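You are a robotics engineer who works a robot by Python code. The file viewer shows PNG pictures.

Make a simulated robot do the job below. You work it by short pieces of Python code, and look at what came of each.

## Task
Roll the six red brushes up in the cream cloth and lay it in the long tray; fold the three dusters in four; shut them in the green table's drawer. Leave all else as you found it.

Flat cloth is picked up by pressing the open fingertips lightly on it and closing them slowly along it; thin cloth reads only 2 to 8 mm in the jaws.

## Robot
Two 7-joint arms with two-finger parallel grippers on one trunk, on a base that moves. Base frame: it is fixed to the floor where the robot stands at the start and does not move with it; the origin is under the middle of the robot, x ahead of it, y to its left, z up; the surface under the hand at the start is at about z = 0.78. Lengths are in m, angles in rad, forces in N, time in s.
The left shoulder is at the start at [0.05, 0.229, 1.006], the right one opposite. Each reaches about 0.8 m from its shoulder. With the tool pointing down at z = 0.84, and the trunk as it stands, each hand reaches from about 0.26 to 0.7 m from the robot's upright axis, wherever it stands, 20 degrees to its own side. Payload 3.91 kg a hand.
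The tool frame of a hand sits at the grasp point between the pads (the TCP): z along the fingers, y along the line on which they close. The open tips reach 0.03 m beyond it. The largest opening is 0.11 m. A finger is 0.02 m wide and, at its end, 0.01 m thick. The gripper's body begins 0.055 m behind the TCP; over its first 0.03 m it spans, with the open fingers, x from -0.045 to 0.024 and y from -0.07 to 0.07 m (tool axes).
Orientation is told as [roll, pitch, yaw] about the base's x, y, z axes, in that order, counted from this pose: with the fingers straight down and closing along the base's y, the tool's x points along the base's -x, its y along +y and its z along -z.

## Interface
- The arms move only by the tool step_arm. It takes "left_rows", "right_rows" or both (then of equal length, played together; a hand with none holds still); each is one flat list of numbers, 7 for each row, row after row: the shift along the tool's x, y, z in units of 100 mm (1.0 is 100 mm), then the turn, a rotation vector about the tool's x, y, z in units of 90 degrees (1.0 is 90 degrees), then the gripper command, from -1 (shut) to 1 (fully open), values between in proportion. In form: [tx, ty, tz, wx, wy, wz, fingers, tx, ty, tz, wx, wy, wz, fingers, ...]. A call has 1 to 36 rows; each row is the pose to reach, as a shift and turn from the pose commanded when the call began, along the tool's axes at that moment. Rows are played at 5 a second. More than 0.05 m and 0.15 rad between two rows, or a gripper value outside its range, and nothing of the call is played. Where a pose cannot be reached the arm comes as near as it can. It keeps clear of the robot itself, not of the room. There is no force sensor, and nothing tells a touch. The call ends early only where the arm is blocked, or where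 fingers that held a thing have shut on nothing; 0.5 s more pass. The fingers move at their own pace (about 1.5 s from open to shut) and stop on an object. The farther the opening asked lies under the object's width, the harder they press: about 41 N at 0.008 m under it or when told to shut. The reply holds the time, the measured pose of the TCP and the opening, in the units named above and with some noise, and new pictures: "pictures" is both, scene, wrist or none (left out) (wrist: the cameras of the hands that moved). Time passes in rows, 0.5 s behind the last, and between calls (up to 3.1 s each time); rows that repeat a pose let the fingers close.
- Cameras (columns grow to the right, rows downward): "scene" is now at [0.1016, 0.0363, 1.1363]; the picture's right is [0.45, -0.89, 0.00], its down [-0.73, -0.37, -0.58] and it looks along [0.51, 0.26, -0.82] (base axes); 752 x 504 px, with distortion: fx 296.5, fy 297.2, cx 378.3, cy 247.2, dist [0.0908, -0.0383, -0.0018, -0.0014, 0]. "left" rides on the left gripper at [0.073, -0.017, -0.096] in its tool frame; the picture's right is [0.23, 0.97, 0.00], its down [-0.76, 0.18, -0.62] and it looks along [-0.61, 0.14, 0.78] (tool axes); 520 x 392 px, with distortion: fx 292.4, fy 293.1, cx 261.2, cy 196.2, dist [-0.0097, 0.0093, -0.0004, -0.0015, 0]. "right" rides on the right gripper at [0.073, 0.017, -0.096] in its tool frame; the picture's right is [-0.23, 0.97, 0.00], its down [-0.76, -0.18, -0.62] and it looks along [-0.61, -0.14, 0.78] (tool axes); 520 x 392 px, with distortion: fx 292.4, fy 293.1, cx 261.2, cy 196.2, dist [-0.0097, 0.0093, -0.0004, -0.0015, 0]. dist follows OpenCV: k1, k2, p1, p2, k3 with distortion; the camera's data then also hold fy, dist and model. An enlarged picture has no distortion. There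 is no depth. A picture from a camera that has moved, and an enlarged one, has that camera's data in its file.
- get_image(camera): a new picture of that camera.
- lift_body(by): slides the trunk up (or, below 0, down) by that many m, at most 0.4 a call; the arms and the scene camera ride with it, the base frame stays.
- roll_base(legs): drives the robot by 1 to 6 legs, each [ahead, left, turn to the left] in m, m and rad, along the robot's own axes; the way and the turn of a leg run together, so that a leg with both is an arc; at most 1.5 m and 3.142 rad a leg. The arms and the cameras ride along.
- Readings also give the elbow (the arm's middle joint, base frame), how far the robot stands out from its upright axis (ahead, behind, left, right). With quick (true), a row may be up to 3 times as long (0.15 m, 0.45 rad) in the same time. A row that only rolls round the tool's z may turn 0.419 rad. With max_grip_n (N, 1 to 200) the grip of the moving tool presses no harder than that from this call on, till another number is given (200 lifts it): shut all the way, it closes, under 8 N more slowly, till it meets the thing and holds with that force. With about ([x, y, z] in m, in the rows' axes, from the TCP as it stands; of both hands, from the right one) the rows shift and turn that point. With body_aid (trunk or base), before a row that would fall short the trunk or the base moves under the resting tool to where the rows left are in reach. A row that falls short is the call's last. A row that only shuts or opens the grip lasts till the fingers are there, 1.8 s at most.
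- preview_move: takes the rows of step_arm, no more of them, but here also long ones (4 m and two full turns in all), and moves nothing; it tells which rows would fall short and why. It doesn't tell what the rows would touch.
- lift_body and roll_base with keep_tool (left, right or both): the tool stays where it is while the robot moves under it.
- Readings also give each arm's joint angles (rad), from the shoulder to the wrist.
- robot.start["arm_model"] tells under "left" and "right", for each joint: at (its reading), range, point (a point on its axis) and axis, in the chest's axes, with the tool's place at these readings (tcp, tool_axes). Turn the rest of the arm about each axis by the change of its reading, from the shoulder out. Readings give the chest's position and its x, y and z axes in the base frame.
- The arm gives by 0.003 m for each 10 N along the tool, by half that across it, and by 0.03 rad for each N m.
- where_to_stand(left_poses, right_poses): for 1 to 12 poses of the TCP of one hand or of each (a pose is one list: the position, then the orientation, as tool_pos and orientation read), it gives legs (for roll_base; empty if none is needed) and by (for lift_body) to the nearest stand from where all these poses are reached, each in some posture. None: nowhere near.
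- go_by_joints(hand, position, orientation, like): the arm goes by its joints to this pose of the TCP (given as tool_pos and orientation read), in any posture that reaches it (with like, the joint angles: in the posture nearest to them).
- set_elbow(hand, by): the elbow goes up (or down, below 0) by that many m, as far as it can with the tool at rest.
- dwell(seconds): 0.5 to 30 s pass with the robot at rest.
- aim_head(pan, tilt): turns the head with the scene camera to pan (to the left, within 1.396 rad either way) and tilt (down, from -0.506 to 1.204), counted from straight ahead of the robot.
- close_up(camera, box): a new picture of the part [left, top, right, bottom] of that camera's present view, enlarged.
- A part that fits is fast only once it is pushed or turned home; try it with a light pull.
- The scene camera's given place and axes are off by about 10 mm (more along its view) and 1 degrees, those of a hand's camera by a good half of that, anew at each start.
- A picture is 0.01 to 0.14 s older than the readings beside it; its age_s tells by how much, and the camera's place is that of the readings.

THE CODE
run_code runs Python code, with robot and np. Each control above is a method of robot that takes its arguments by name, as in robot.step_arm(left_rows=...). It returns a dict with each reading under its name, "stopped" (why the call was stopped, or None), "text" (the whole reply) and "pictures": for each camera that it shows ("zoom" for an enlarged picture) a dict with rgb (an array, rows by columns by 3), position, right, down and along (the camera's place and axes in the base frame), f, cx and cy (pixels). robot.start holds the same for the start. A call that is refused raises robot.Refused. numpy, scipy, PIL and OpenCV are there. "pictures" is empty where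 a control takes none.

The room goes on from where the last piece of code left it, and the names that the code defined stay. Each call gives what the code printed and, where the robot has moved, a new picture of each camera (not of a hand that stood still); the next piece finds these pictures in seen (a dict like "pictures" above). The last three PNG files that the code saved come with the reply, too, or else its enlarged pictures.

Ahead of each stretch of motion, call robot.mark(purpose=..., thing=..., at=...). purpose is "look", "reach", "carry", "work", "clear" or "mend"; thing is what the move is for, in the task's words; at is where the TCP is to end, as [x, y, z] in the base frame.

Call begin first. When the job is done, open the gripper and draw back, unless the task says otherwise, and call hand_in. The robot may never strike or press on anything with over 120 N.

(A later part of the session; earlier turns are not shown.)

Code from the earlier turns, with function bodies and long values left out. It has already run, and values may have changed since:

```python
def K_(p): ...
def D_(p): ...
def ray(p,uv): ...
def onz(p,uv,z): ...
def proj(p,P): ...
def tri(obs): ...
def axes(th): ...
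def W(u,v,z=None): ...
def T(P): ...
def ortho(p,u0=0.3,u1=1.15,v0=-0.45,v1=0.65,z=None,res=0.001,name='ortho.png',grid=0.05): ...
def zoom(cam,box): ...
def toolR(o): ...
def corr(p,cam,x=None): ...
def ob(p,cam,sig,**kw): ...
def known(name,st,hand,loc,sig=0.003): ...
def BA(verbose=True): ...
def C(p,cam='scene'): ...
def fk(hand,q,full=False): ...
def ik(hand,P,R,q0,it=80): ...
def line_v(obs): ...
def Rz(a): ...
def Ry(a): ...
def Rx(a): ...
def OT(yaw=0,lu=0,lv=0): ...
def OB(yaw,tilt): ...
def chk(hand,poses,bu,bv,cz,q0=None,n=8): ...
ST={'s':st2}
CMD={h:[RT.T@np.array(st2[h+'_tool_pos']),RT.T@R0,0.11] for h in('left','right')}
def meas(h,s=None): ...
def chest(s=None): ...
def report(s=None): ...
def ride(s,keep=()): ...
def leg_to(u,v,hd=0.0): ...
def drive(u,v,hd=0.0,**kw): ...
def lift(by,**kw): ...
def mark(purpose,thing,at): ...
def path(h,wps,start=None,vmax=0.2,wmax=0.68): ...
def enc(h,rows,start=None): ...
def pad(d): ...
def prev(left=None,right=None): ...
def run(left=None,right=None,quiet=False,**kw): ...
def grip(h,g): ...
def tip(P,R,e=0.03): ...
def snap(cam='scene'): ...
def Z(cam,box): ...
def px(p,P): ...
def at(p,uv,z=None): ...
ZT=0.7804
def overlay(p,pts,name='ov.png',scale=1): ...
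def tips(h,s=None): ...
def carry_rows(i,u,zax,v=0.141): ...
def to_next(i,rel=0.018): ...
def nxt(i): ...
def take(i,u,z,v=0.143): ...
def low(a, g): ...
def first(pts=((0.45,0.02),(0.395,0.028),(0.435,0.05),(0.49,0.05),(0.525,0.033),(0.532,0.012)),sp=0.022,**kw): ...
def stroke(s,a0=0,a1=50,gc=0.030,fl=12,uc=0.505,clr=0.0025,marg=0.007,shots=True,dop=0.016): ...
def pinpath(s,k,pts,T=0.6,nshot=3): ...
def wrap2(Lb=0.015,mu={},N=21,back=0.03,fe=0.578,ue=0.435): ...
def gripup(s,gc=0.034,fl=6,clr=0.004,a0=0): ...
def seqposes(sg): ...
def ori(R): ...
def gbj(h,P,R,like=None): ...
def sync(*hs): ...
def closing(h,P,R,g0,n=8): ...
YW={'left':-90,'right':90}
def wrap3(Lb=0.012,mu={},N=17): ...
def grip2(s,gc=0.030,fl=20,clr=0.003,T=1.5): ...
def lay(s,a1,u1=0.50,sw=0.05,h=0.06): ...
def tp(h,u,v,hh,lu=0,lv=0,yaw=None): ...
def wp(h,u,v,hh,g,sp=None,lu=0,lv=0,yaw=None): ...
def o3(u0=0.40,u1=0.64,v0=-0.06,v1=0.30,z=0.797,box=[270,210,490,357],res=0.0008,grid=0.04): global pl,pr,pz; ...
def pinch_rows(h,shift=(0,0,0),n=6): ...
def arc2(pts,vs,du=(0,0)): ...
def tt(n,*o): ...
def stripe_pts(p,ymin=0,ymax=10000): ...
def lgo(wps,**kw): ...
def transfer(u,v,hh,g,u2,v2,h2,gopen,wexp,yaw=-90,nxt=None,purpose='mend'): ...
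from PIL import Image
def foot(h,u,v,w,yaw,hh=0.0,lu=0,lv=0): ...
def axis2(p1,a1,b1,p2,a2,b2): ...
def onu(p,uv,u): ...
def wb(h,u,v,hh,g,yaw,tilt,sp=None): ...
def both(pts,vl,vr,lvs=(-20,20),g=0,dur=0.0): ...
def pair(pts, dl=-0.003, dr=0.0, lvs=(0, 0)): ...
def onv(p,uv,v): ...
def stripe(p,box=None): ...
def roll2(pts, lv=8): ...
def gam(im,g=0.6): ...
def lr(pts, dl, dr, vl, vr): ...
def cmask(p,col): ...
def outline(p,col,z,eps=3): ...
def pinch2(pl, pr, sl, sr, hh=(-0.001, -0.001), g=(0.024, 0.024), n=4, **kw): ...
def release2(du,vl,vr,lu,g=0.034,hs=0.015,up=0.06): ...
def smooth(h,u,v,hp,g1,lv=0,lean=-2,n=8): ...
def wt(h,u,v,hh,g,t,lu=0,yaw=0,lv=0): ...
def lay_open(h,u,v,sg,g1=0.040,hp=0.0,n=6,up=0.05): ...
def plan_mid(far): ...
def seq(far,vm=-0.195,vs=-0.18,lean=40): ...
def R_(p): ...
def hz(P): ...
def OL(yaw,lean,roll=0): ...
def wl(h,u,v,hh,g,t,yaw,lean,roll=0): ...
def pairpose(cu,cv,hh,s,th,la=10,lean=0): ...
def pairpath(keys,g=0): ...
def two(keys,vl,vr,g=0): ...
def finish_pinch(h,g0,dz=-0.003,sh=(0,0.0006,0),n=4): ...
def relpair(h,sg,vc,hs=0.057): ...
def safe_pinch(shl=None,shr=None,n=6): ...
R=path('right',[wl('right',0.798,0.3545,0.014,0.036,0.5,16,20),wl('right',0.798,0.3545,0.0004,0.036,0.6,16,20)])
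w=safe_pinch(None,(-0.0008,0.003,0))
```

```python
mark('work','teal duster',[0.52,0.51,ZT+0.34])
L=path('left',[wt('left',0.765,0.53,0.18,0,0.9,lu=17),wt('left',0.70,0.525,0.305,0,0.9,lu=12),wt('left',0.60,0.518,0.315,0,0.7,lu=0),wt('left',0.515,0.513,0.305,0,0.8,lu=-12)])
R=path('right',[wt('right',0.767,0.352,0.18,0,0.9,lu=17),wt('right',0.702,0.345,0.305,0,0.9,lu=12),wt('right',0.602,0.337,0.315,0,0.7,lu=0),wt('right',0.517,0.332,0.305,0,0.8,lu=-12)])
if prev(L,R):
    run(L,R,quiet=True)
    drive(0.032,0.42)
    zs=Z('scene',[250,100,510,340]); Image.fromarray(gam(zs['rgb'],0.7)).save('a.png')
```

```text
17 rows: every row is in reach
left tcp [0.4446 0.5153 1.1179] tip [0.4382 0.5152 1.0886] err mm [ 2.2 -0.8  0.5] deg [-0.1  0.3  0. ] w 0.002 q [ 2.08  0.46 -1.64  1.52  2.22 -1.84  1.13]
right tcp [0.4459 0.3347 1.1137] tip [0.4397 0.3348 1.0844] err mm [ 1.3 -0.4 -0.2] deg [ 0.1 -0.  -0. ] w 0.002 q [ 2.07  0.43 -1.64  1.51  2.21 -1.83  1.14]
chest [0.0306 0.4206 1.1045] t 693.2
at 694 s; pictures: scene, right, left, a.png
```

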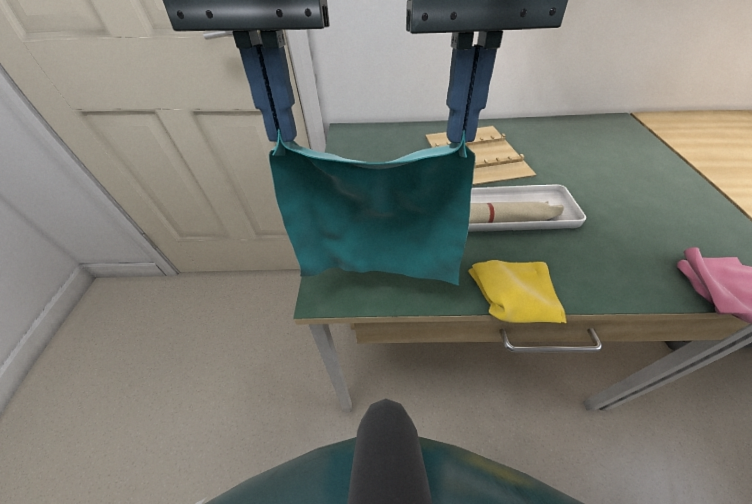

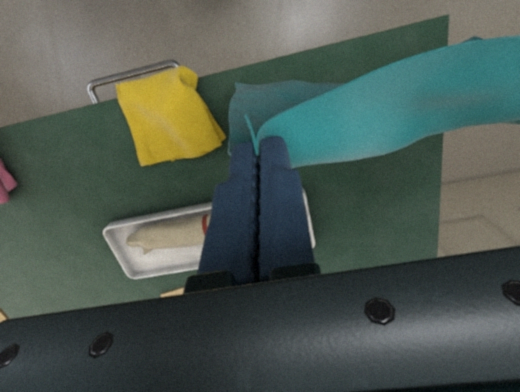

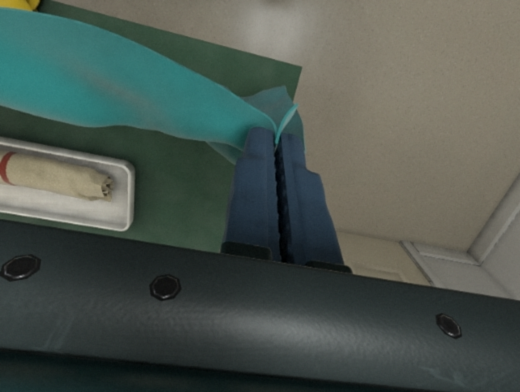

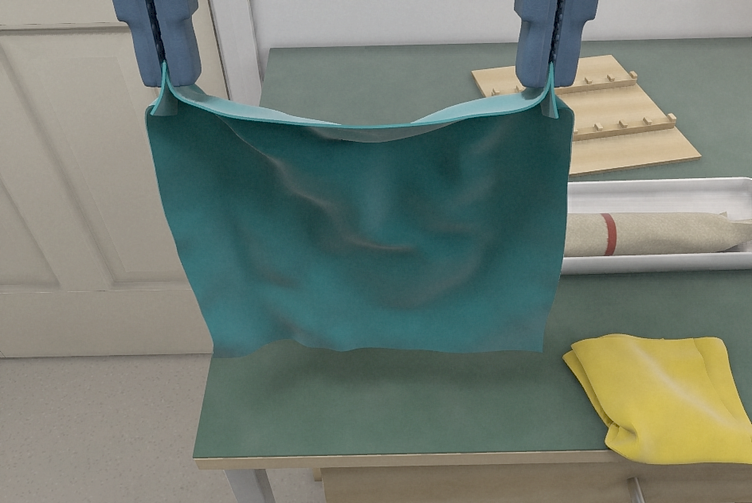

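```python
mark('work','teal duster',[0.55,0.515,ZT+0.19])
L,R=two([(0.372,0.285,-15,0.6),(0.362,0.237,-15,0.7),(0.43,0.211,-20,0.7),(0.50,0.181,-24,0.7),(0.543,0.163,-24,0.7)],0.516,0.331)
if prev(L,R):
    run(L,R)
    zs=Z('scene',[280,150,480,330]); Image.fromarray(gam(zs['rgb'],0.7)).save('a.png')
    print(outline(zs,'teal',ZT+0.001,3))
```

```text
17 rows: every row is in reach
left tcp [0.5562 0.5143 0.9726] tip [0.5438 0.5143 0.9453] err mm [ 1.  -1.7 -0.7] deg [-0.1  0.4 -0. ] w 0.002 q [ 1.73  0.18 -1.77  0.86  2.07 -1.88  0.7 ]
right tcp [0.5579 0.3306 0.969 ] tip [0.5457 0.3307 0.9416] err mm [ 0.7 -0.4 -0.8] deg [ 0.3 -0.1  0. ] w 0.002 q [ 1.72  0.16 -1.76  0.84  2.05 -1.87  0.7 ]
chest [0.0306 0.4206 1.1044] t 698.3
[((552, 137), [0.7083, 0.2691]), ((543, 143), [0.7008, 0.2777]), ((539, 156), [0.6846, 0.2834]), ((529, 166), [0.6727, 0.2933]), ((498, 175), [0.6627, 0.3198]), ((469, 173), [0.6659, 0.3429]), ((440, 189), [0.6479, 0.3677]), ((418, 185), [0.6531, 0.3849]), ((407, 188), [0.6499, 0.3939]), ((391, 178), [0.662, 0.4063]), ((387, 167), [0.6753, 0.4092]), ((379, 169), [0.6731, 0.4158]), ((374, 165), [0.6781, 0.4198]), ((362, 172), [0.6699, 0.4297]), ((360, 167), [0.676, 0.4313]), ((342, 168), [0.6753, 0.4461]), ((308, 159), [0.6873, 0.4744]), ((302, 165), [0.68, 0.4791]), ((300, 158), [0.6887, 0.4811]), ((290, 164), [0.6816, 0.489]), ((281, 157), [0.6905, 0.497]), ((268, 160), [0.6871, 0.5076]), ((291, 174), [0.6694, 0.4876]), ((276, 185), [0.6567, 0.4991]), ((273, 181), [0.6615, 0.5018]), ((243, 177), [0.6671, 0.5266]), ((177, 147), [0.7061, 0.5857]), ((172, 158), [0.6923, 0.588]), ((171, 209), [0.6319, 0.5802]), ((185, 350), [0.4955, 0.5511]), ((170, 424), [0.4381, 0.5531]), ((291, 416), [0.4421, 0.4765]), ((331, 417), [0.4408, 0.451]), ((360, 424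), [0.4352, 0.4326]), ((458, 421), [0.4359, 0.3706]), ((578, 440), [0.4207, 0.2975]), ((566, 382), [0.4634, 0.2979]), ((566, 261), [0.5685, 0.2804])]
at 699 s; pictures: scene, right, left, a.png
```

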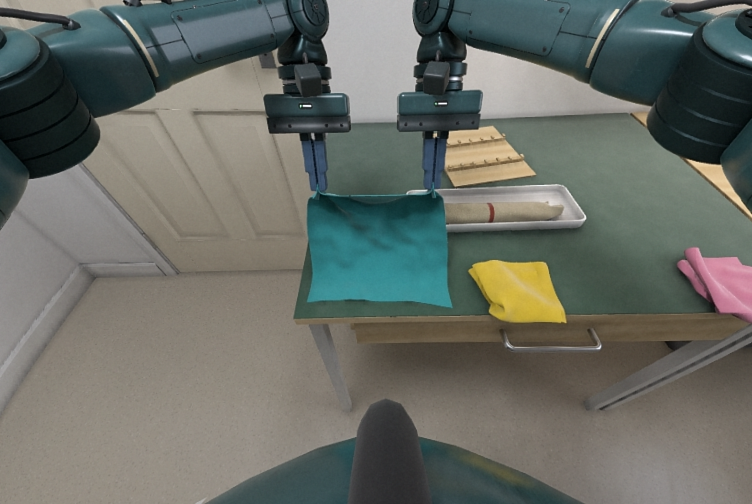

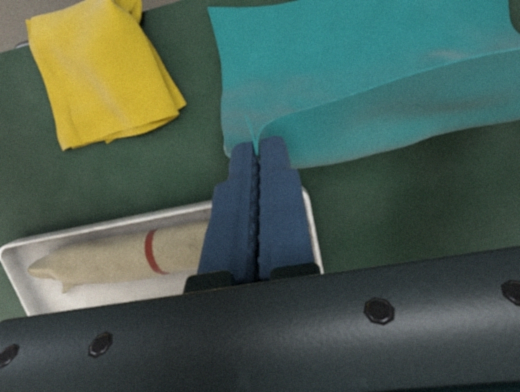

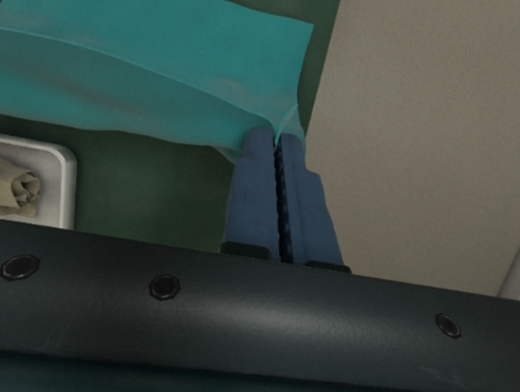

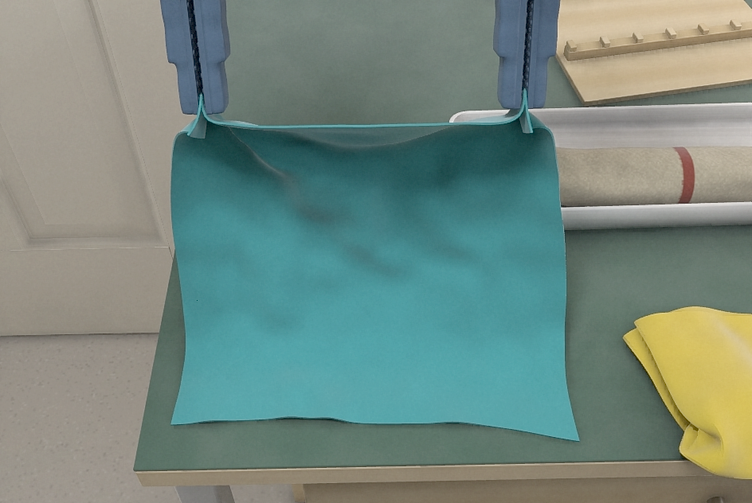

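```python
mark('work','teal duster',[0.47,0.514,ZT+0.045])
keys=[(0.541,0.127,-22,0.6),(0.516,0.094,-15,0.5),(0.491,0.058,-5,0.5),(0.474,0.016,4,0.7)]
L=path('left',[wt('left',u,0.515,hh,0,t,lu=lu) for u,hh,lu,t in keys])
R=path('right',[wt('right',u-0.009*min(1,i/2),0.331+0.003*i/3,hh,0,t,lu=lu) for i,(u,hh,lu,t) in enumerate(keys)])
if prev(L,R):
    run(L,R)
    zs=Z('scene',[290,215,470,325]); Image.fromarray(gam(zs['rgb'],0.7)).save('a.png')
    ortho(zs,0.39,0.61,0.26,0.59,res=0.0004,name='c.png')
```

```text
12 rows: every row is in reach
left tcp [0.4717 0.5131 0.8293] tip [0.4735 0.5131 0.7994] err mm [-0.2 -1.9  0.5] deg [0.1 0.6 0.1] w 0.002 q [ 1.69  0.48 -1.99  1.79  1.53 -1.18  1.32]
right tcp [0.4636 0.334  0.825 ] tip [0.4656 0.3341 0.7951] err mm [ 0.7  0.  -0.3] deg [0.1 0.2 0.2] w 0.002 q [ 1.68  0.47 -1.99  1.82  1.51 -1.17  1.35]
chest [0.0304 0.4206 1.1043] t 701.9
at 702 s; pictures: scene, right, left, a.png, c.png
```

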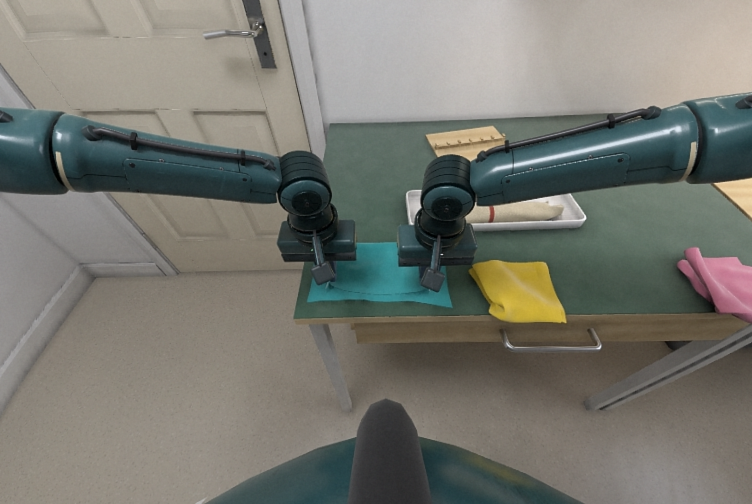

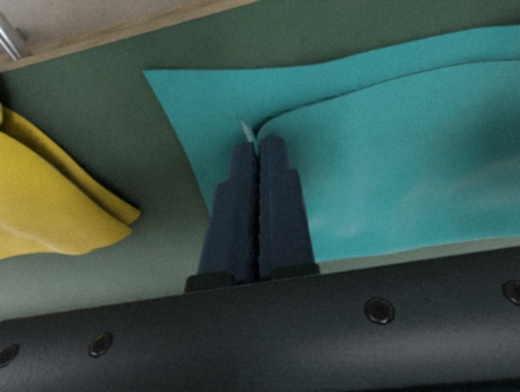

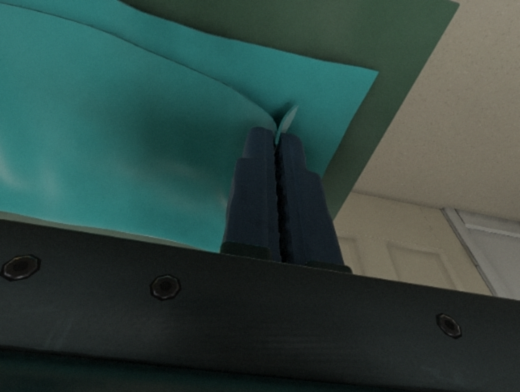

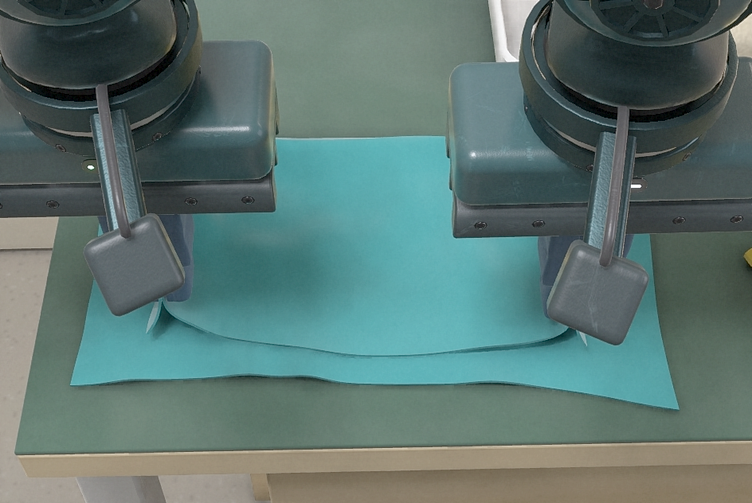

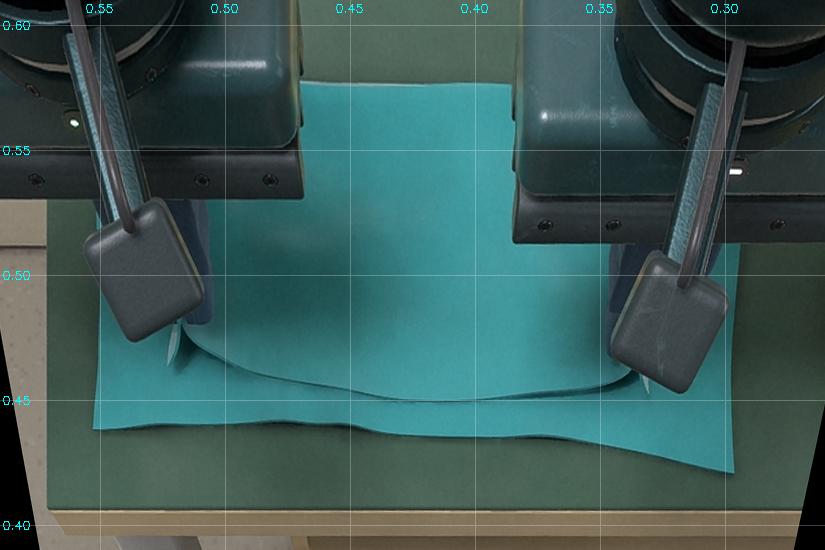

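```python
mark('work','teal duster',[0.472,0.533,ZT+0.03])
L=lay_open('left',0.472,0.5135,+1); R=lay_open('right',0.462,0.334,-1)
L+= [L[-1]]; R+=[R[-1]]
run(L,R,quiet=True)
mark('reach','teal duster',[0.55,0.56,ZT+0.10])
L=path('left',[wt('left',0.472,0.5335,0.02,0.040,0.4),wt('left',0.505,0.575,0.07,0.036,1.2,yaw=-42),wt('left',0.55,0.565,0.07,0.036,1.5,yaw=-98,lu=-2)])
R=path('right',[wt('right',0.462,0.314,0.02,0.040,0.4),wt('right',0.435,0.285,0.07,0.036,1.5,lu=10),wt('right',0.42,0.285,0.07,0.036,1.2,lu=18)])
if prev(L,R):
    run(L,R)
    zs=Z('scene',[290,215,470,325]); Image.fromarray(gam(zs['rgb'],0.7)).save('a.png')
    ortho(zs,0.39,0.61,0.26,0.59,res=0.0004,name='c.png')
    print(outline(zs,'teal',ZT+0.001,2))
```

```text
16 rows: every row is in reach
left tcp [0.5516 0.5637 0.8823] tip [0.5504 0.5637 0.8523] err mm [ 0.5 -1.3 -0.6] deg [-0.1  0.2  0. ] w 0.0371 q [ 1.69  0.5  -1.86  1.43  1.74 -1.38 -0.82]
right tcp [0.4117 0.2851 0.8778] tip [0.4209 0.2851 0.8492] err mm [ 1.   0.1 -0.1] deg [ 0.   0.3 -0.1] w 0.0374 q [ 1.83  0.71 -2.02  2.27  1.21 -1.24  1.64]
chest [0.0305 0.4208 1.1051] t 708.3
[((100, 140), [0.5782, 0.5579]), ((94, 219), [0.528, 0.5543]), ((84, 287), [0.4889, 0.5537]), ((73, 342), [0.4597, 0.5546]), ((81, 344), [0.4586, 0.5509]), ((70, 381), [0.4401, 0.5531]), ((71, 387), [0.4372, 0.5522]), ((130, 380), [0.44, 0.5274]), ((204, 380), [0.4392, 0.4957]), ((242, 375), [0.4413, 0.4796]), ((303, 376), [0.4402, 0.4535]), ((336, 383), [0.4364, 0.4394]), ((366, 385), [0.4351, 0.4266]), ((456, 385), [0.4342, 0.3885]), ((492, 382), [0.4353, 0.3731]), ((564, 390), [0.4307, 0.3431]), ((678, 410), [0.4202, 0.2969]), ((663, 343), [0.4529, 0.2977]), ((657, 338), [0.4555, 0.2999]), ((655, 319), [0.4653, 0.2991]), ((652, 315), [0.4674, 0.3001]), ((636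, 315), [0.4676, 0.3071]), ((632, 303), [0.4739, 0.3079]), ((632, 289), [0.4815, 0.3068]), ((639, 278), [0.4874, 0.3027]), ((637, 249), [0.5036, 0.3011]), ((629, 249), [0.5037, 0.3048]), ((626, 246), [0.5055, 0.3059]), ((634, 229), [0.5152, 0.3007]), ((632, 205), [0.5295, 0.2995]), ((623, 203), [0.5308, 0.3035]), ((620, 193), [0.537, 0.3041]), ((620, 178), [0.5463, 0.3027]), ((630, 153), [0.5621, 0.2955]), ((635, 153), [0.562, 0.2931]), ((634, 171), [0.5505, 0.2953]), ((647, 278), [0.4873, 0.2991]), ((650, 281), [0.4856, 0.298]), ((661, 264), [0.4949, 0.2915]), ((656, 229), [0.5149, 0.2905]), ((658, 224), [0.5178, 0.2891]), ((655, 222), [0.5191, 0.2903]), ((658, 217), [0.522, 0.2884]), ((653, 206), [0.5286, 0.2897]), ((654, 185), [0.5414, 0.2871]), ((651, 183), [0.5427, 0.2883]), ((653, 179), [0.5452, 0.287]), ((650, 175), [0.5477, 0.288]), ((650, 153), [0.5618, 0.2858]), ((646, 144), [0.5677, 0.2868]), ((640, 143), [0.5684, 0.2896]), ((637, 146), [0.5665, 0.2914]), ((632, 141), [0.5699, 0.2933]), ((424, 139), [0.5742, 0.3961]), ((358, 145), [0.5711, 0.4289]), ((284, 146), [0.5715, 0.4656]), ((222, 139), [0.5771, 0.4968]), ((210, 135), [0.58, 0.5029]), ((131, 134), [0.5818, 0.5427]), ((103, 135), [0.5815, 0.5568])]
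at 708 s; pictures: scene, right, left, a.png, c.png
```

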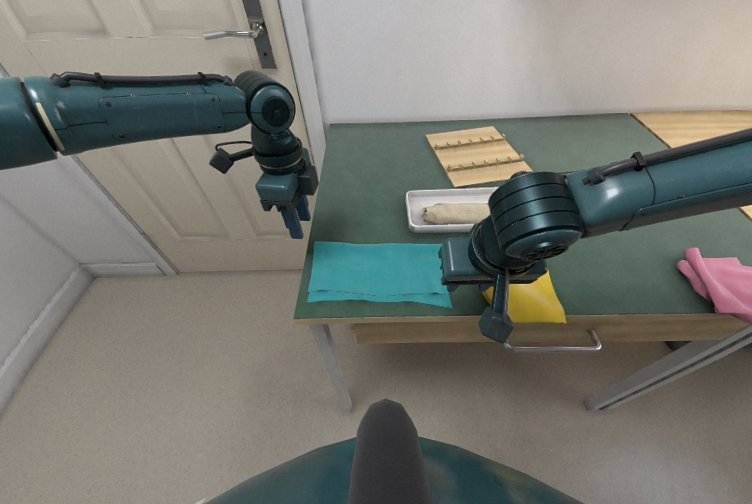

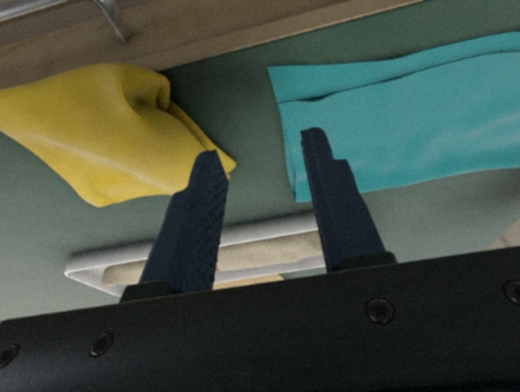

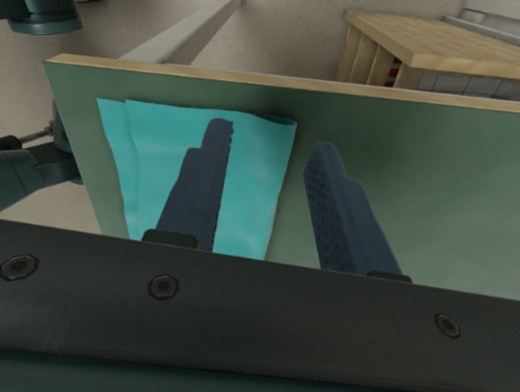

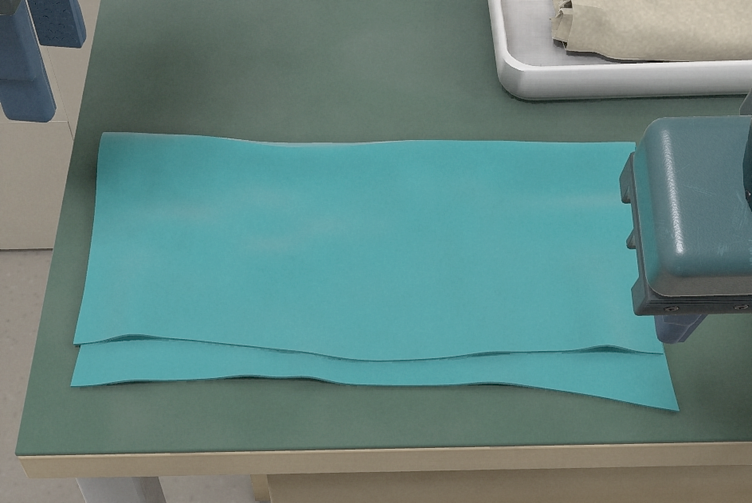

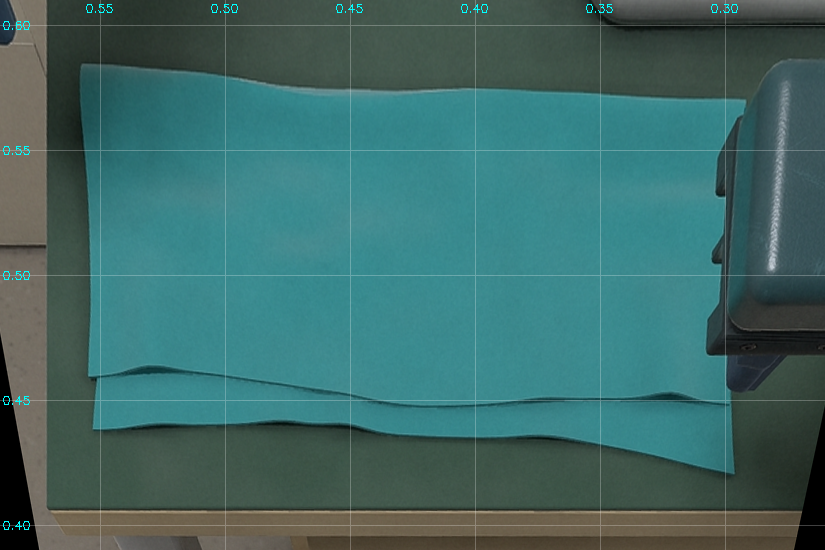

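```python
mark('reach','teal duster',[0.56,0.425,ZT+0.03])
L=path('left',[wt('left',0.578,0.48,0.045,0.036,1.4,yaw=-150,lu=-3),wt('left',0.559,0.425,0.016,0.036,0.9,yaw=-180,lu=-3),wt('left',0.559,0.425,-0.002,0.036,0.8,yaw=-180,lu=-3)])
R=path('right',[wl('right',0.432,0.355,0.05,0.036,1.2,-2,21),wl('right',0.452,0.424,0.016,0.036,1.1,-5,22),wl('right',0.452,0.424,0.0005,0.036,0.8,-5,22)])
if prev(L,R):
    run(L,R)
    Image.fromarray(np.hstack([gam(Z('left',[150,40,410,240])['rgb']),gam(Z('right',[130,40,390,240])['rgb'])])).save('b.png')
```

```text
16 rows: every row is in reach
left tcp [0.5603 0.4229 0.8135] tip [0.5586 0.4228 0.7835] err mm [-0.2 -2.1  2.6] deg [-0.2  0.2  0. ] w 0.0364 q [ 1.49  0.07 -1.8   1.04  1.67 -1.36 -2.18]
right tcp [0.4412 0.4249 0.8114] tip [0.4526 0.4239 0.7836] err mm [ 0.4 -0.1  3.7] deg [ 0.1 -0.3  0.1] w 0.0364 q [ 1.61  0.17 -2.    1.87  1.08 -1.27  1.94]
chest [0.0298 0.4204 1.1046] t 712.2
at 712 s; pictures: scene, right, left, b.png
```

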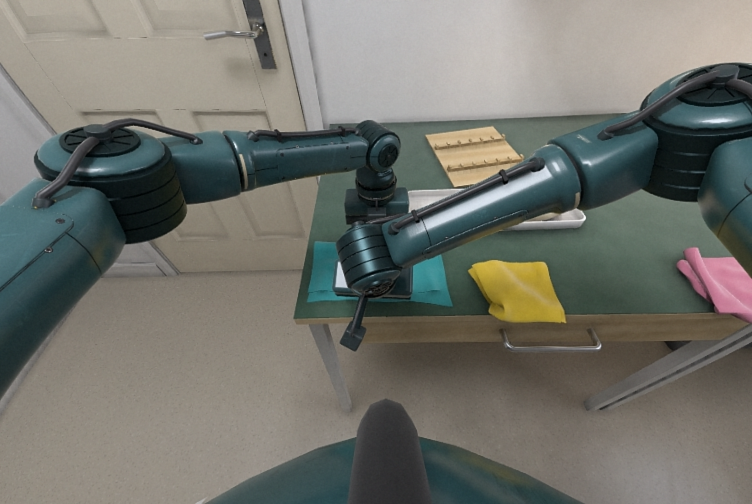

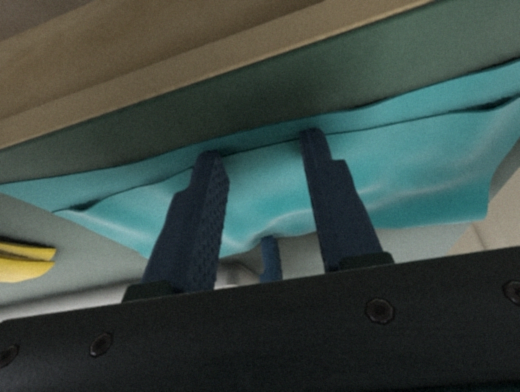

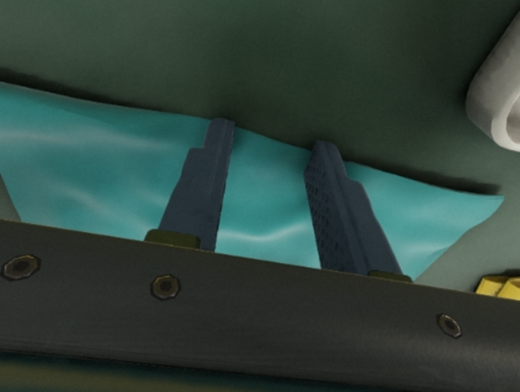

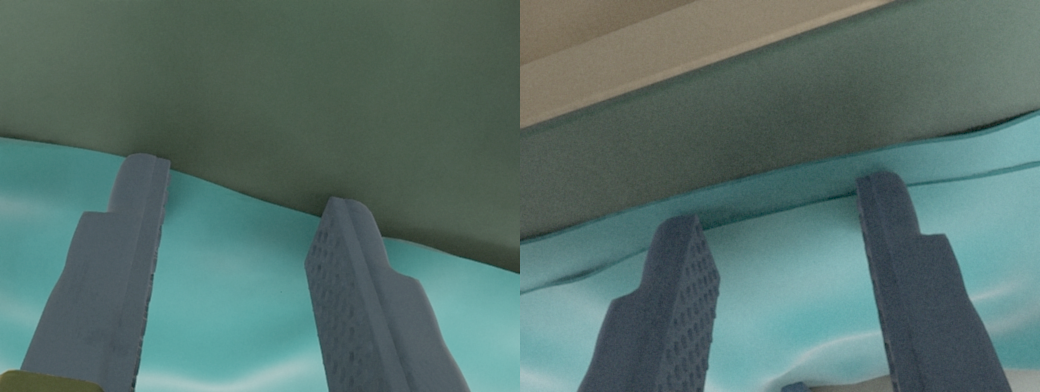

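```python
w=safe_pinch((0,0.002,-0.0003),(-0.001,0.001,-0.0003))
if min(w)>0.001:
    mark('work','teal duster',[0.56,0.426,ZT+0.06])
    L=path('left',[wt('left',0.560,0.426,0.03,0,0.8,yaw=-180,lu=-5)])
    R=path('right',[wl('right',0.451,0.425,0.033,0,0.8,-2,17)])
    run(L,R)
Image.fromarray(np.hstack([gam(Z('left',[130,40,430,280])['rgb']),gam(Z('right',[110,40,410,280])['rgb'])])).save('b.png')
```

```text
w (0.0017, 0.0037)
left tcp [0.5628 0.4247 0.8429] tip [0.56   0.4246 0.813 ] err mm [ 0.2 -1.3  0.1] deg [-0.1  0.3 -0.1] w 0.0017 q [ 1.54  0.07 -1.78  1.02  1.73 -1.43 -2.21]
right tcp [0.4439 0.4256 0.8412] tip [0.4527 0.4253 0.8125] err mm [1.6 0.3 0.1] deg [-0.  -0.2 -0.1] w 0.0034 q [ 1.67  0.2  -1.94  1.86  1.25 -1.26  1.78]
chest [0.0308 0.4207 1.1045] t 716.2
at 716 s; pictures: scene, right, left, b.png
```

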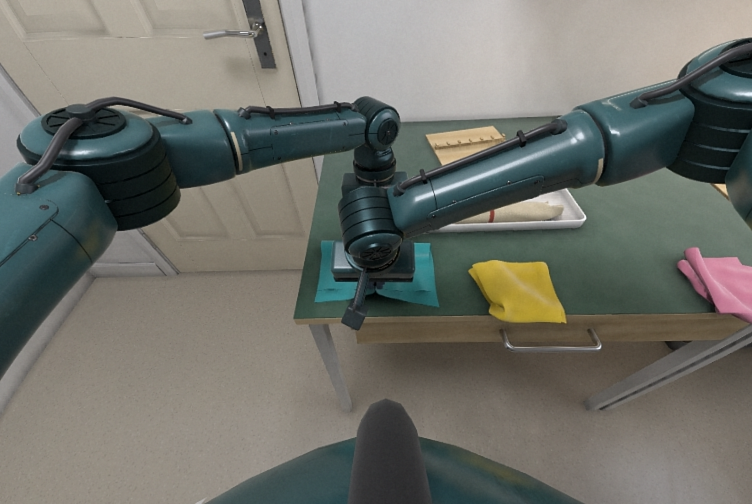

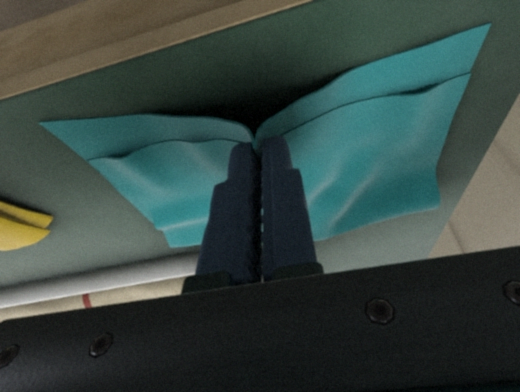

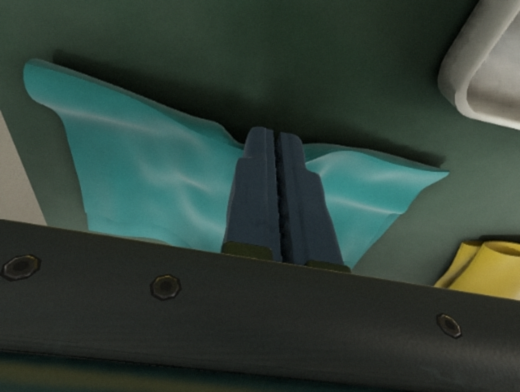

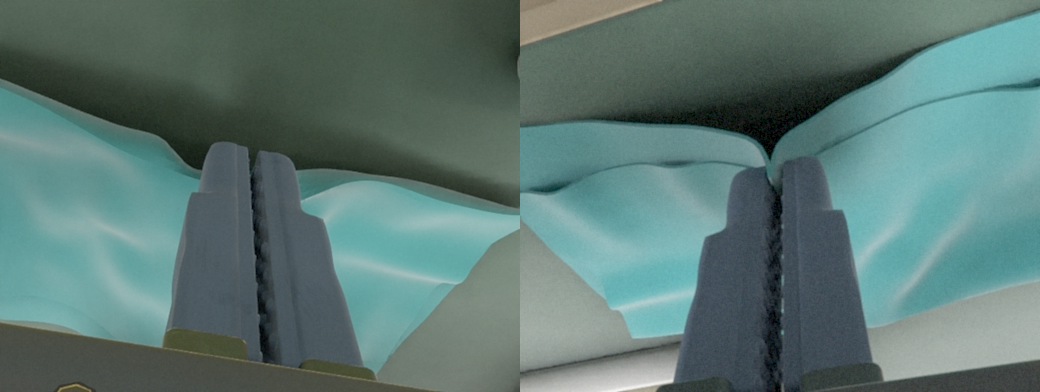

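```python
mark('work','teal duster',[0.53,0.51,ZT+0.15])
L,R=pairpath([(0.506,0.426,0.085,0.110,0,11,0,0.9),(0.508,0.428,0.135,0.111,10,9,0,0.8),(0.515,0.435,0.145,0.111,50,9,6,1.1),(0.53,0.443,0.142,0.111,88,9,24,1.2),(0.55,0.448,0.127,0.111,90,9,46,0.8)])
if prev(L,R):
    run(L,R)
    zs=Z('scene',[280,150,460,310]); Image.fromarray(gam(zs['rgb'])).save('a.png')
    pl=snap('left'); pr=snap('right')
```

```text
24 rows: every row is in reach
left tcp [0.5296 0.5061 0.9306] tip [0.5507 0.5014 0.9098] err mm [ 0.9 -2.1  0.1] deg [-0.2  0.6 -0. ] w 0.0017 q [ 1.75  0.64 -1.92  2.1   0.72 -1.12  0.13]
right tcp [0.53   0.3873 0.9268] tip [0.5512 0.392  0.9062] err mm [ 1.3 -0.5 -0.2] deg [ 0.   0.2 -0.1] w 0.0031 q [ 1.74  0.45 -1.92  2.02  0.74 -1.18  0.21]
chest [0.0306 0.4206 1.1053] t 721.6
at 722 s; pictures: scene, right, left, a.png
```

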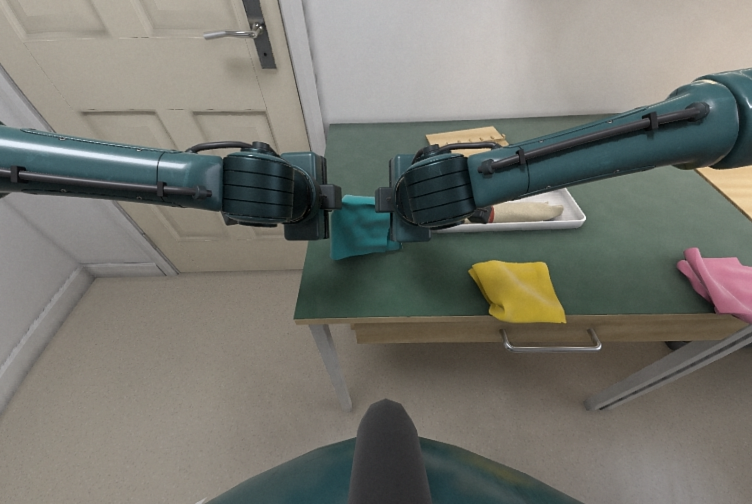

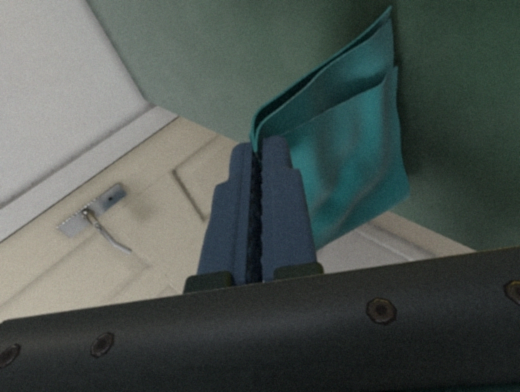

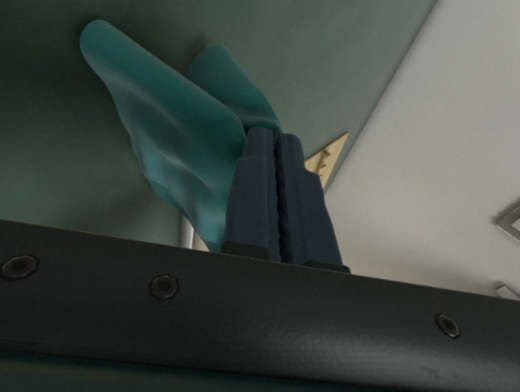

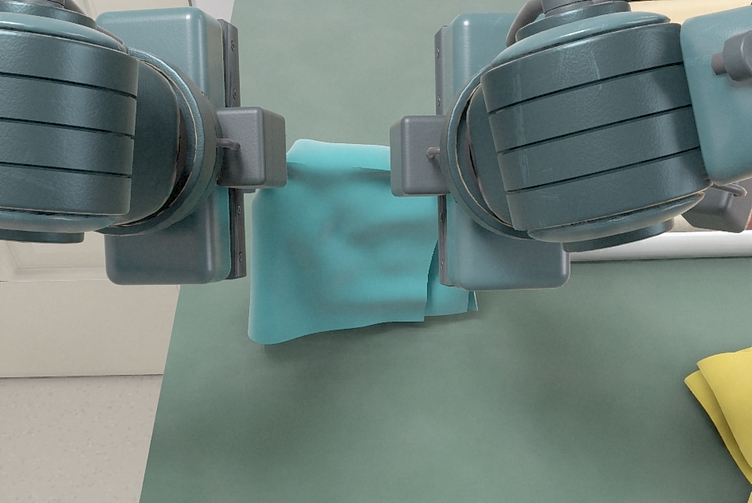

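```python
mark('carry','teal duster',[0.376,0.485,ZT+0.035])
L,R=pairpath([(0.53,0.435,0.112,0.111,90,9,46,0.5),(0.497,0.427,0.102,0.111,90,9,46,0.45),(0.462,0.425,0.084,0.111,90,9,46,0.45),(0.43,0.425,0.053,0.111,90,9,45,0.5),(0.397,0.425,0.012,0.111,90,9,44,0.8)])
if prev(L,R):
    run(L,R)
    zs=Z('scene',[300,230,460,350]); Image.fromarray(gam(zs['rgb'],0.7)).save('a.png')
```

```text
14 rows: every row is in reach
left tcp [0.3758 0.4831 0.8174] tip [0.3964 0.4784 0.7961] err mm [-0.6 -2.1  1.2] deg [-0.1  0.1  0. ] w 0.0017 q [ 1.43  0.46 -2.13  2.39  0.26 -1.52  0.56]
right tcp [0.3769 0.3648 0.8128] tip [0.3975 0.3696 0.7915] err mm [ 0.5 -0.1  0.1] deg [0.2 0.1 0.1] w 0.0031 q [ 1.45  0.41 -2.15  2.36  0.27 -1.52  0.6 ]
chest [0.0307 0.4204 1.1042] t 725.3
at 725 s; pictures: scene, right, left, a.png
```

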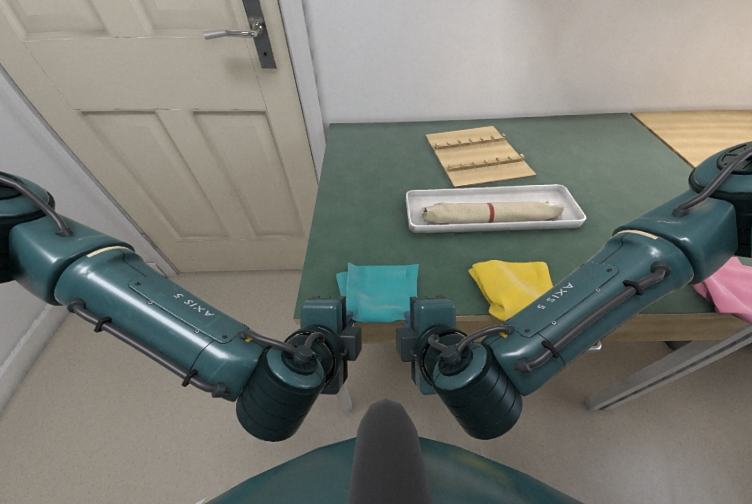

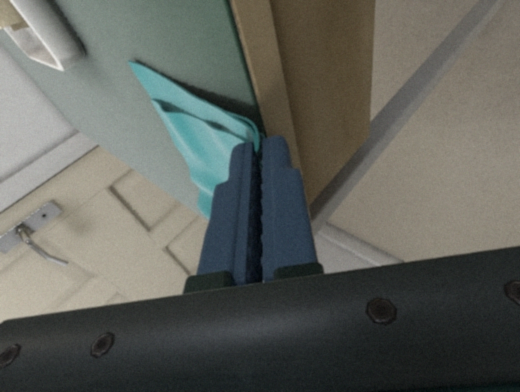

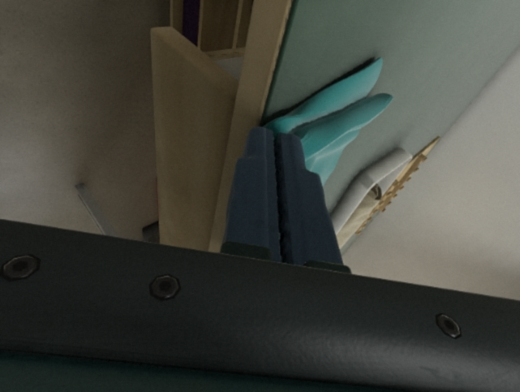

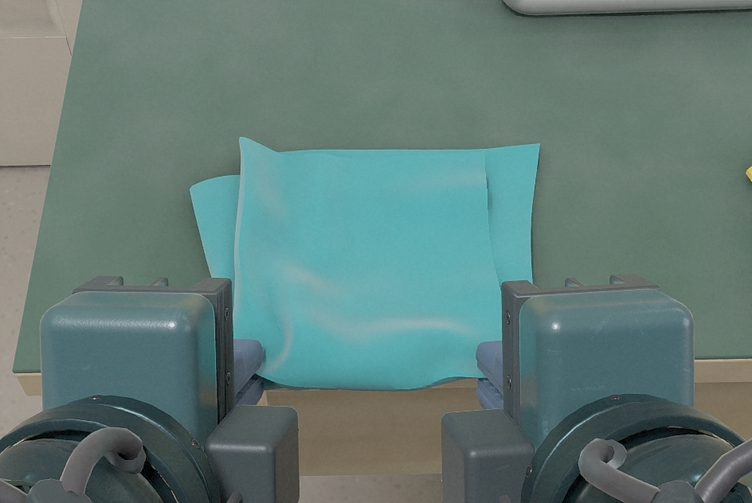

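```python
mark('clear','teal duster',[0.40,0.55,ZT+0.08])
L=relpair('left',1,0.425,0.0555); R=relpair('right',-1,0.425,0.0555)
if prev(L,R):
    run(L,R)
    zs=Z('scene',[300,230,460,350]); Image.fromarray(gam(zs['rgb'],0.7)).save('a.png')
    print(outline(zs,'teal',ZT+0.005,3))
    zh=Z('scene',[480,305,630,370]); Image.fromarray(gam(zh['rgb'],0.7)).save('b.png')
st2=ST['s']
def hpose(u,v,z,lean,h='right',e=0.008):
    R=OT(YW[h],lean,0); return (np.array([u,v,z])-R[:,2]*e,R)
for bu,bv,cz in [(-0.13,0.36,1.104),(-0.13,0.36,1.20),(-0.16,0.40,1.20),(-0.16,0.36,1.26)]:
    for lean in (50,65):
        print(bu,bv,cz,lean)
        for e,q in chk('right',[hpose(u,0.115,0.695,lean) for u in (0.33,0.381,0.25,0.14)],bu,bv,cz): print('   ',e,q)
```

```text
11 rows: every row is in reach
left tcp [0.4049 0.5514 0.8692] tip [0.4207 0.5487 0.8438] err mm [ 0.8 -1.7  1. ] deg [-0.1  0.3  0. ] w 0.033 q [ 1.7   0.78 -2.03  2.43  0.76 -1.28  0.31]
right tcp [0.4046 0.2962 0.8645] tip [0.4206 0.2989 0.8392] err mm [ 0.5 -0.7 -0.2] deg [ 0.2 -0.1 -0.1] w 0.0354 q [ 1.71  0.73 -2.06  2.42  0.74 -1.26  0.36]
chest [0.0306 0.4206 1.1041] t 728.4
[((191, 189), [0.4925, 0.5045]), ((191, 207), [0.4827, 0.5037]), ((219, 295), [0.4374, 0.4884]), ((221, 334), [0.419, 0.4864]), ((215, 368), [0.4037, 0.4878]), ((219, 389), [0.3944, 0.4856]), ((226, 396), [0.3913, 0.4826]), ((263, 397), [0.3906, 0.4679]), ((312, 408), [0.3855, 0.4484]), ((360, 401), [0.388, 0.4295]), ((514, 399), [0.3875, 0.3688]), ((518, 393), [0.3901, 0.367]), ((541, 395), [0.389, 0.358]), ((530, 270), [0.4465, 0.3568]), ((538, 144), [0.5137, 0.3465]), ((485, 148), [0.5121, 0.371]), ((337, 147), [0.5145, 0.439]), ((276, 152), [0.5123, 0.467]), ((242, 139), [0.5203, 0.4831]), ((242, 199), [0.4864, 0.4813]), ((234, 246), [0.4617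, 0.4834]), ((233, 299), [0.4354, 0.4824]), ((228, 313), [0.4287, 0.4841]), ((238, 177), [0.4986, 0.4837]), ((204, 181), [0.4968, 0.499])]
-0.13 0.36 1.104 50
    0.0 [ 1.3   0.85 -2.29  1.92 -0.16 -1.01  0.54]
    0.0001 [ 1.34  0.78 -2.26  1.76 -0.07 -0.89  0.52]
    0.0 [ 1.21  0.93 -2.35  2.12 -0.32 -1.19  0.58]
    0.0 [ 1.01  0.98 -2.46  2.28 -0.59 -1.46  0.62]
-0.13 0.36 1.104 65
    0.0 [ 1.19  0.79 -2.33  1.85 -0.5  -1.23  0.76]
    0.0001 [ 1.23  0.74 -2.3   1.71 -0.43 -1.1   0.77]
    0.0 [ 1.1   0.85 -2.4   2.02 -0.63 -1.42  0.75]
    0.0 [ 0.89  0.86 -2.5   2.14 -0.84 -1.7   0.74]
-0.13 0.36 1.2 50
    0.0 [ 1.07  0.68 -2.27  1.58 -0.32 -0.94  0.73]
    0.0001 [ 1.1   0.61 -2.25  1.42 -0.25 -0.81  0.72]
    0.0 [ 0.98  0.76 -2.32  1.77 -0.43 -1.13  0.76]
    0.0 [ 0.81  0.8  -2.39  1.91 -0.61 -1.39  0.8 ]
-0.13 0.36 1.2 65
    0.0 [ 0.96  0.61 -2.31  1.46 -0.58 -1.18  0.95]
    0.0001 [ 0.99  0.55 -2.28  1.32 -0.54 -1.04  0.97]
    0.0 [ 0.88  0.67 -2.36  1.63 -0.66 -1.37  0.93]
    0.0 [ 0.7   0.69 -2.43  1.74 -0.79 -1.63  0.92]
-0.16 0.4 1.2 50
    0.0 [ 1.06  0.74 -2.22  1.47 -0.36 -0.78  0.74]
    0.0001 [ 1.09  0.65 -2.2   1.29 -0.29 -0.65  0.73]
    0.0 [ 0.99  0.85 -2.25  1.69 -0.48 -0.96  0.75]
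    0.0 [ 0.83  0.93 -2.32  1.87 -0.66 -1.21  0.8 ]
-0.16 0.4 1.2 65
    0.0001 [ 0.96  0.67 -2.26  1.37 -0.65 -1.03  1.  ]
    0.0001 [ 0.99  0.6  -2.23  1.19 -0.63 -0.9   1.03]
    0.0 [ 0.89  0.76 -2.3   1.56 -0.73 -1.22  0.97]
    0.0 [ 0.73  0.81 -2.37  1.71 -0.85 -1.48  0.96]
-0.16 0.36 1.26 50
    0.0001 [ 0.92  0.53 -2.21  1.21 -0.38 -0.78  0.84]
    0.0001 [ 0.94  0.44 -2.19  1.   -0.34 -0.63  0.84]
    0.0 [ 0.86  0.62 -2.24  1.44 -0.46 -0.99  0.85]
    0.0 [ 0.72  0.69 -2.3   1.62 -0.6  -1.24  0.88]
-0.16 0.36 1.26 65
    0.0 [ 0.82  0.44 -2.26  1.05 -0.63 -1.02  1.09]
    0.0002 [ 0.83  0.36 -2.25  0.84 -0.62 -0.86  1.15]
    0.0 [ 0.76  0.53 -2.3   1.27 -0.67 -1.23  1.05]
    0.0 [ 0.62  0.58 -2.35  1.43 -0.76 -1.48  1.03]
at 728 s; pictures: scene, right, left, a.png, b.png
```

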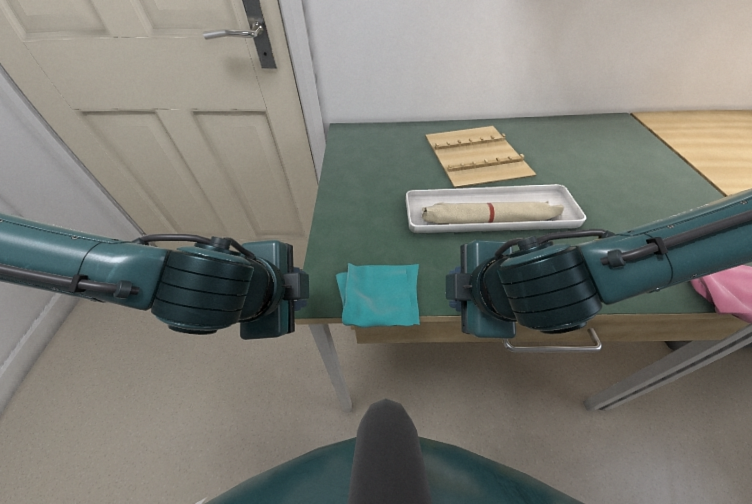

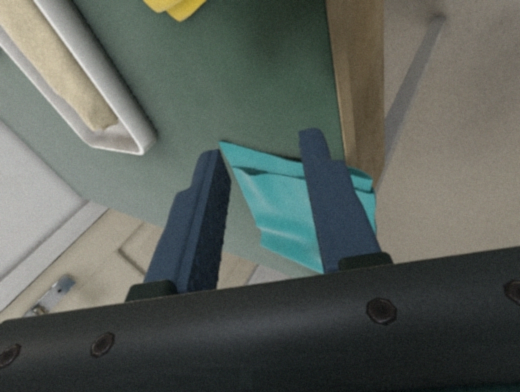

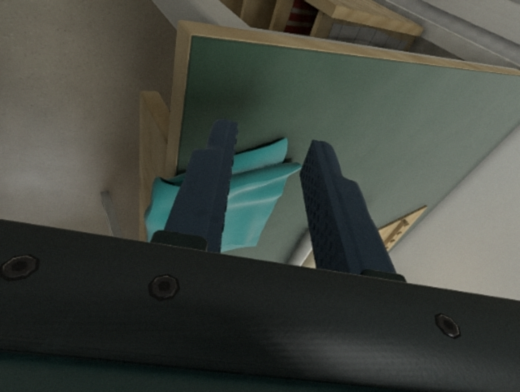

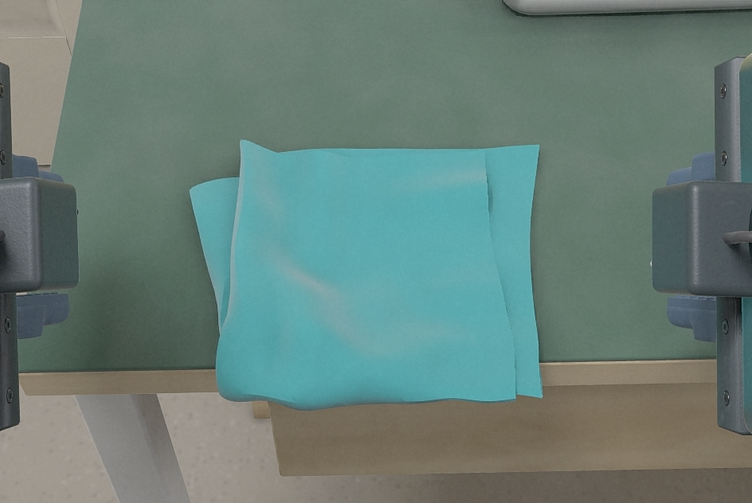

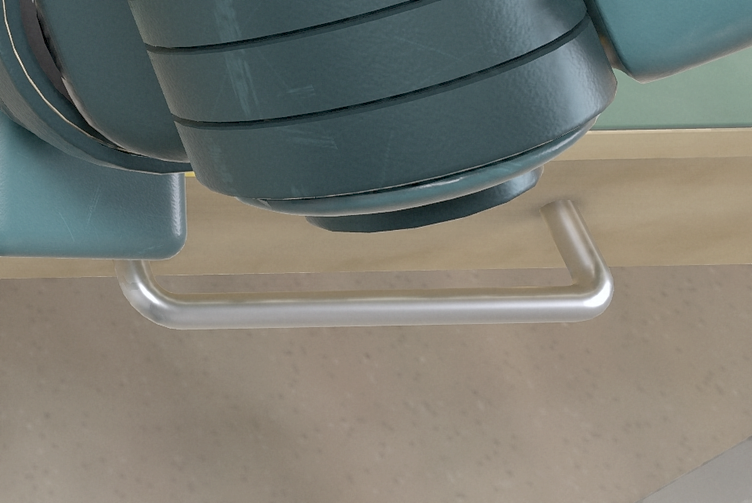

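```python
mark('reach','drawer',[0.255,0.24,ZT+0.08])
zh0=zh
drive(-0.135,0.36)
zh=Z('scene',[420,255,560,335]); Image.fromarray(gam(zh['rgb'],0.7)).save('b.png')
```

```text
left tcp [0.239  0.4928 0.869 ] tip [0.2548 0.4902 0.8436] err mm [ 0.5 -1.5  0.8] deg [-0.   0.3 -0. ] w 0.033 q [ 1.7   0.78 -2.03  2.43  0.75 -1.28  0.31]
right tcp [0.2398 0.2373 0.8645] tip [0.2558 0.24   0.8392] err mm [ 0.3 -0.8 -0.2] deg [ 0.2 -0.1 -0.1] w 0.0354 q [ 1.71  0.73 -2.06  2.42  0.74 -1.26  0.36]
chest [-0.1345  0.3602  1.104 ] t 730.1
at 730 s; pictures: scene, right, left, b.png
```

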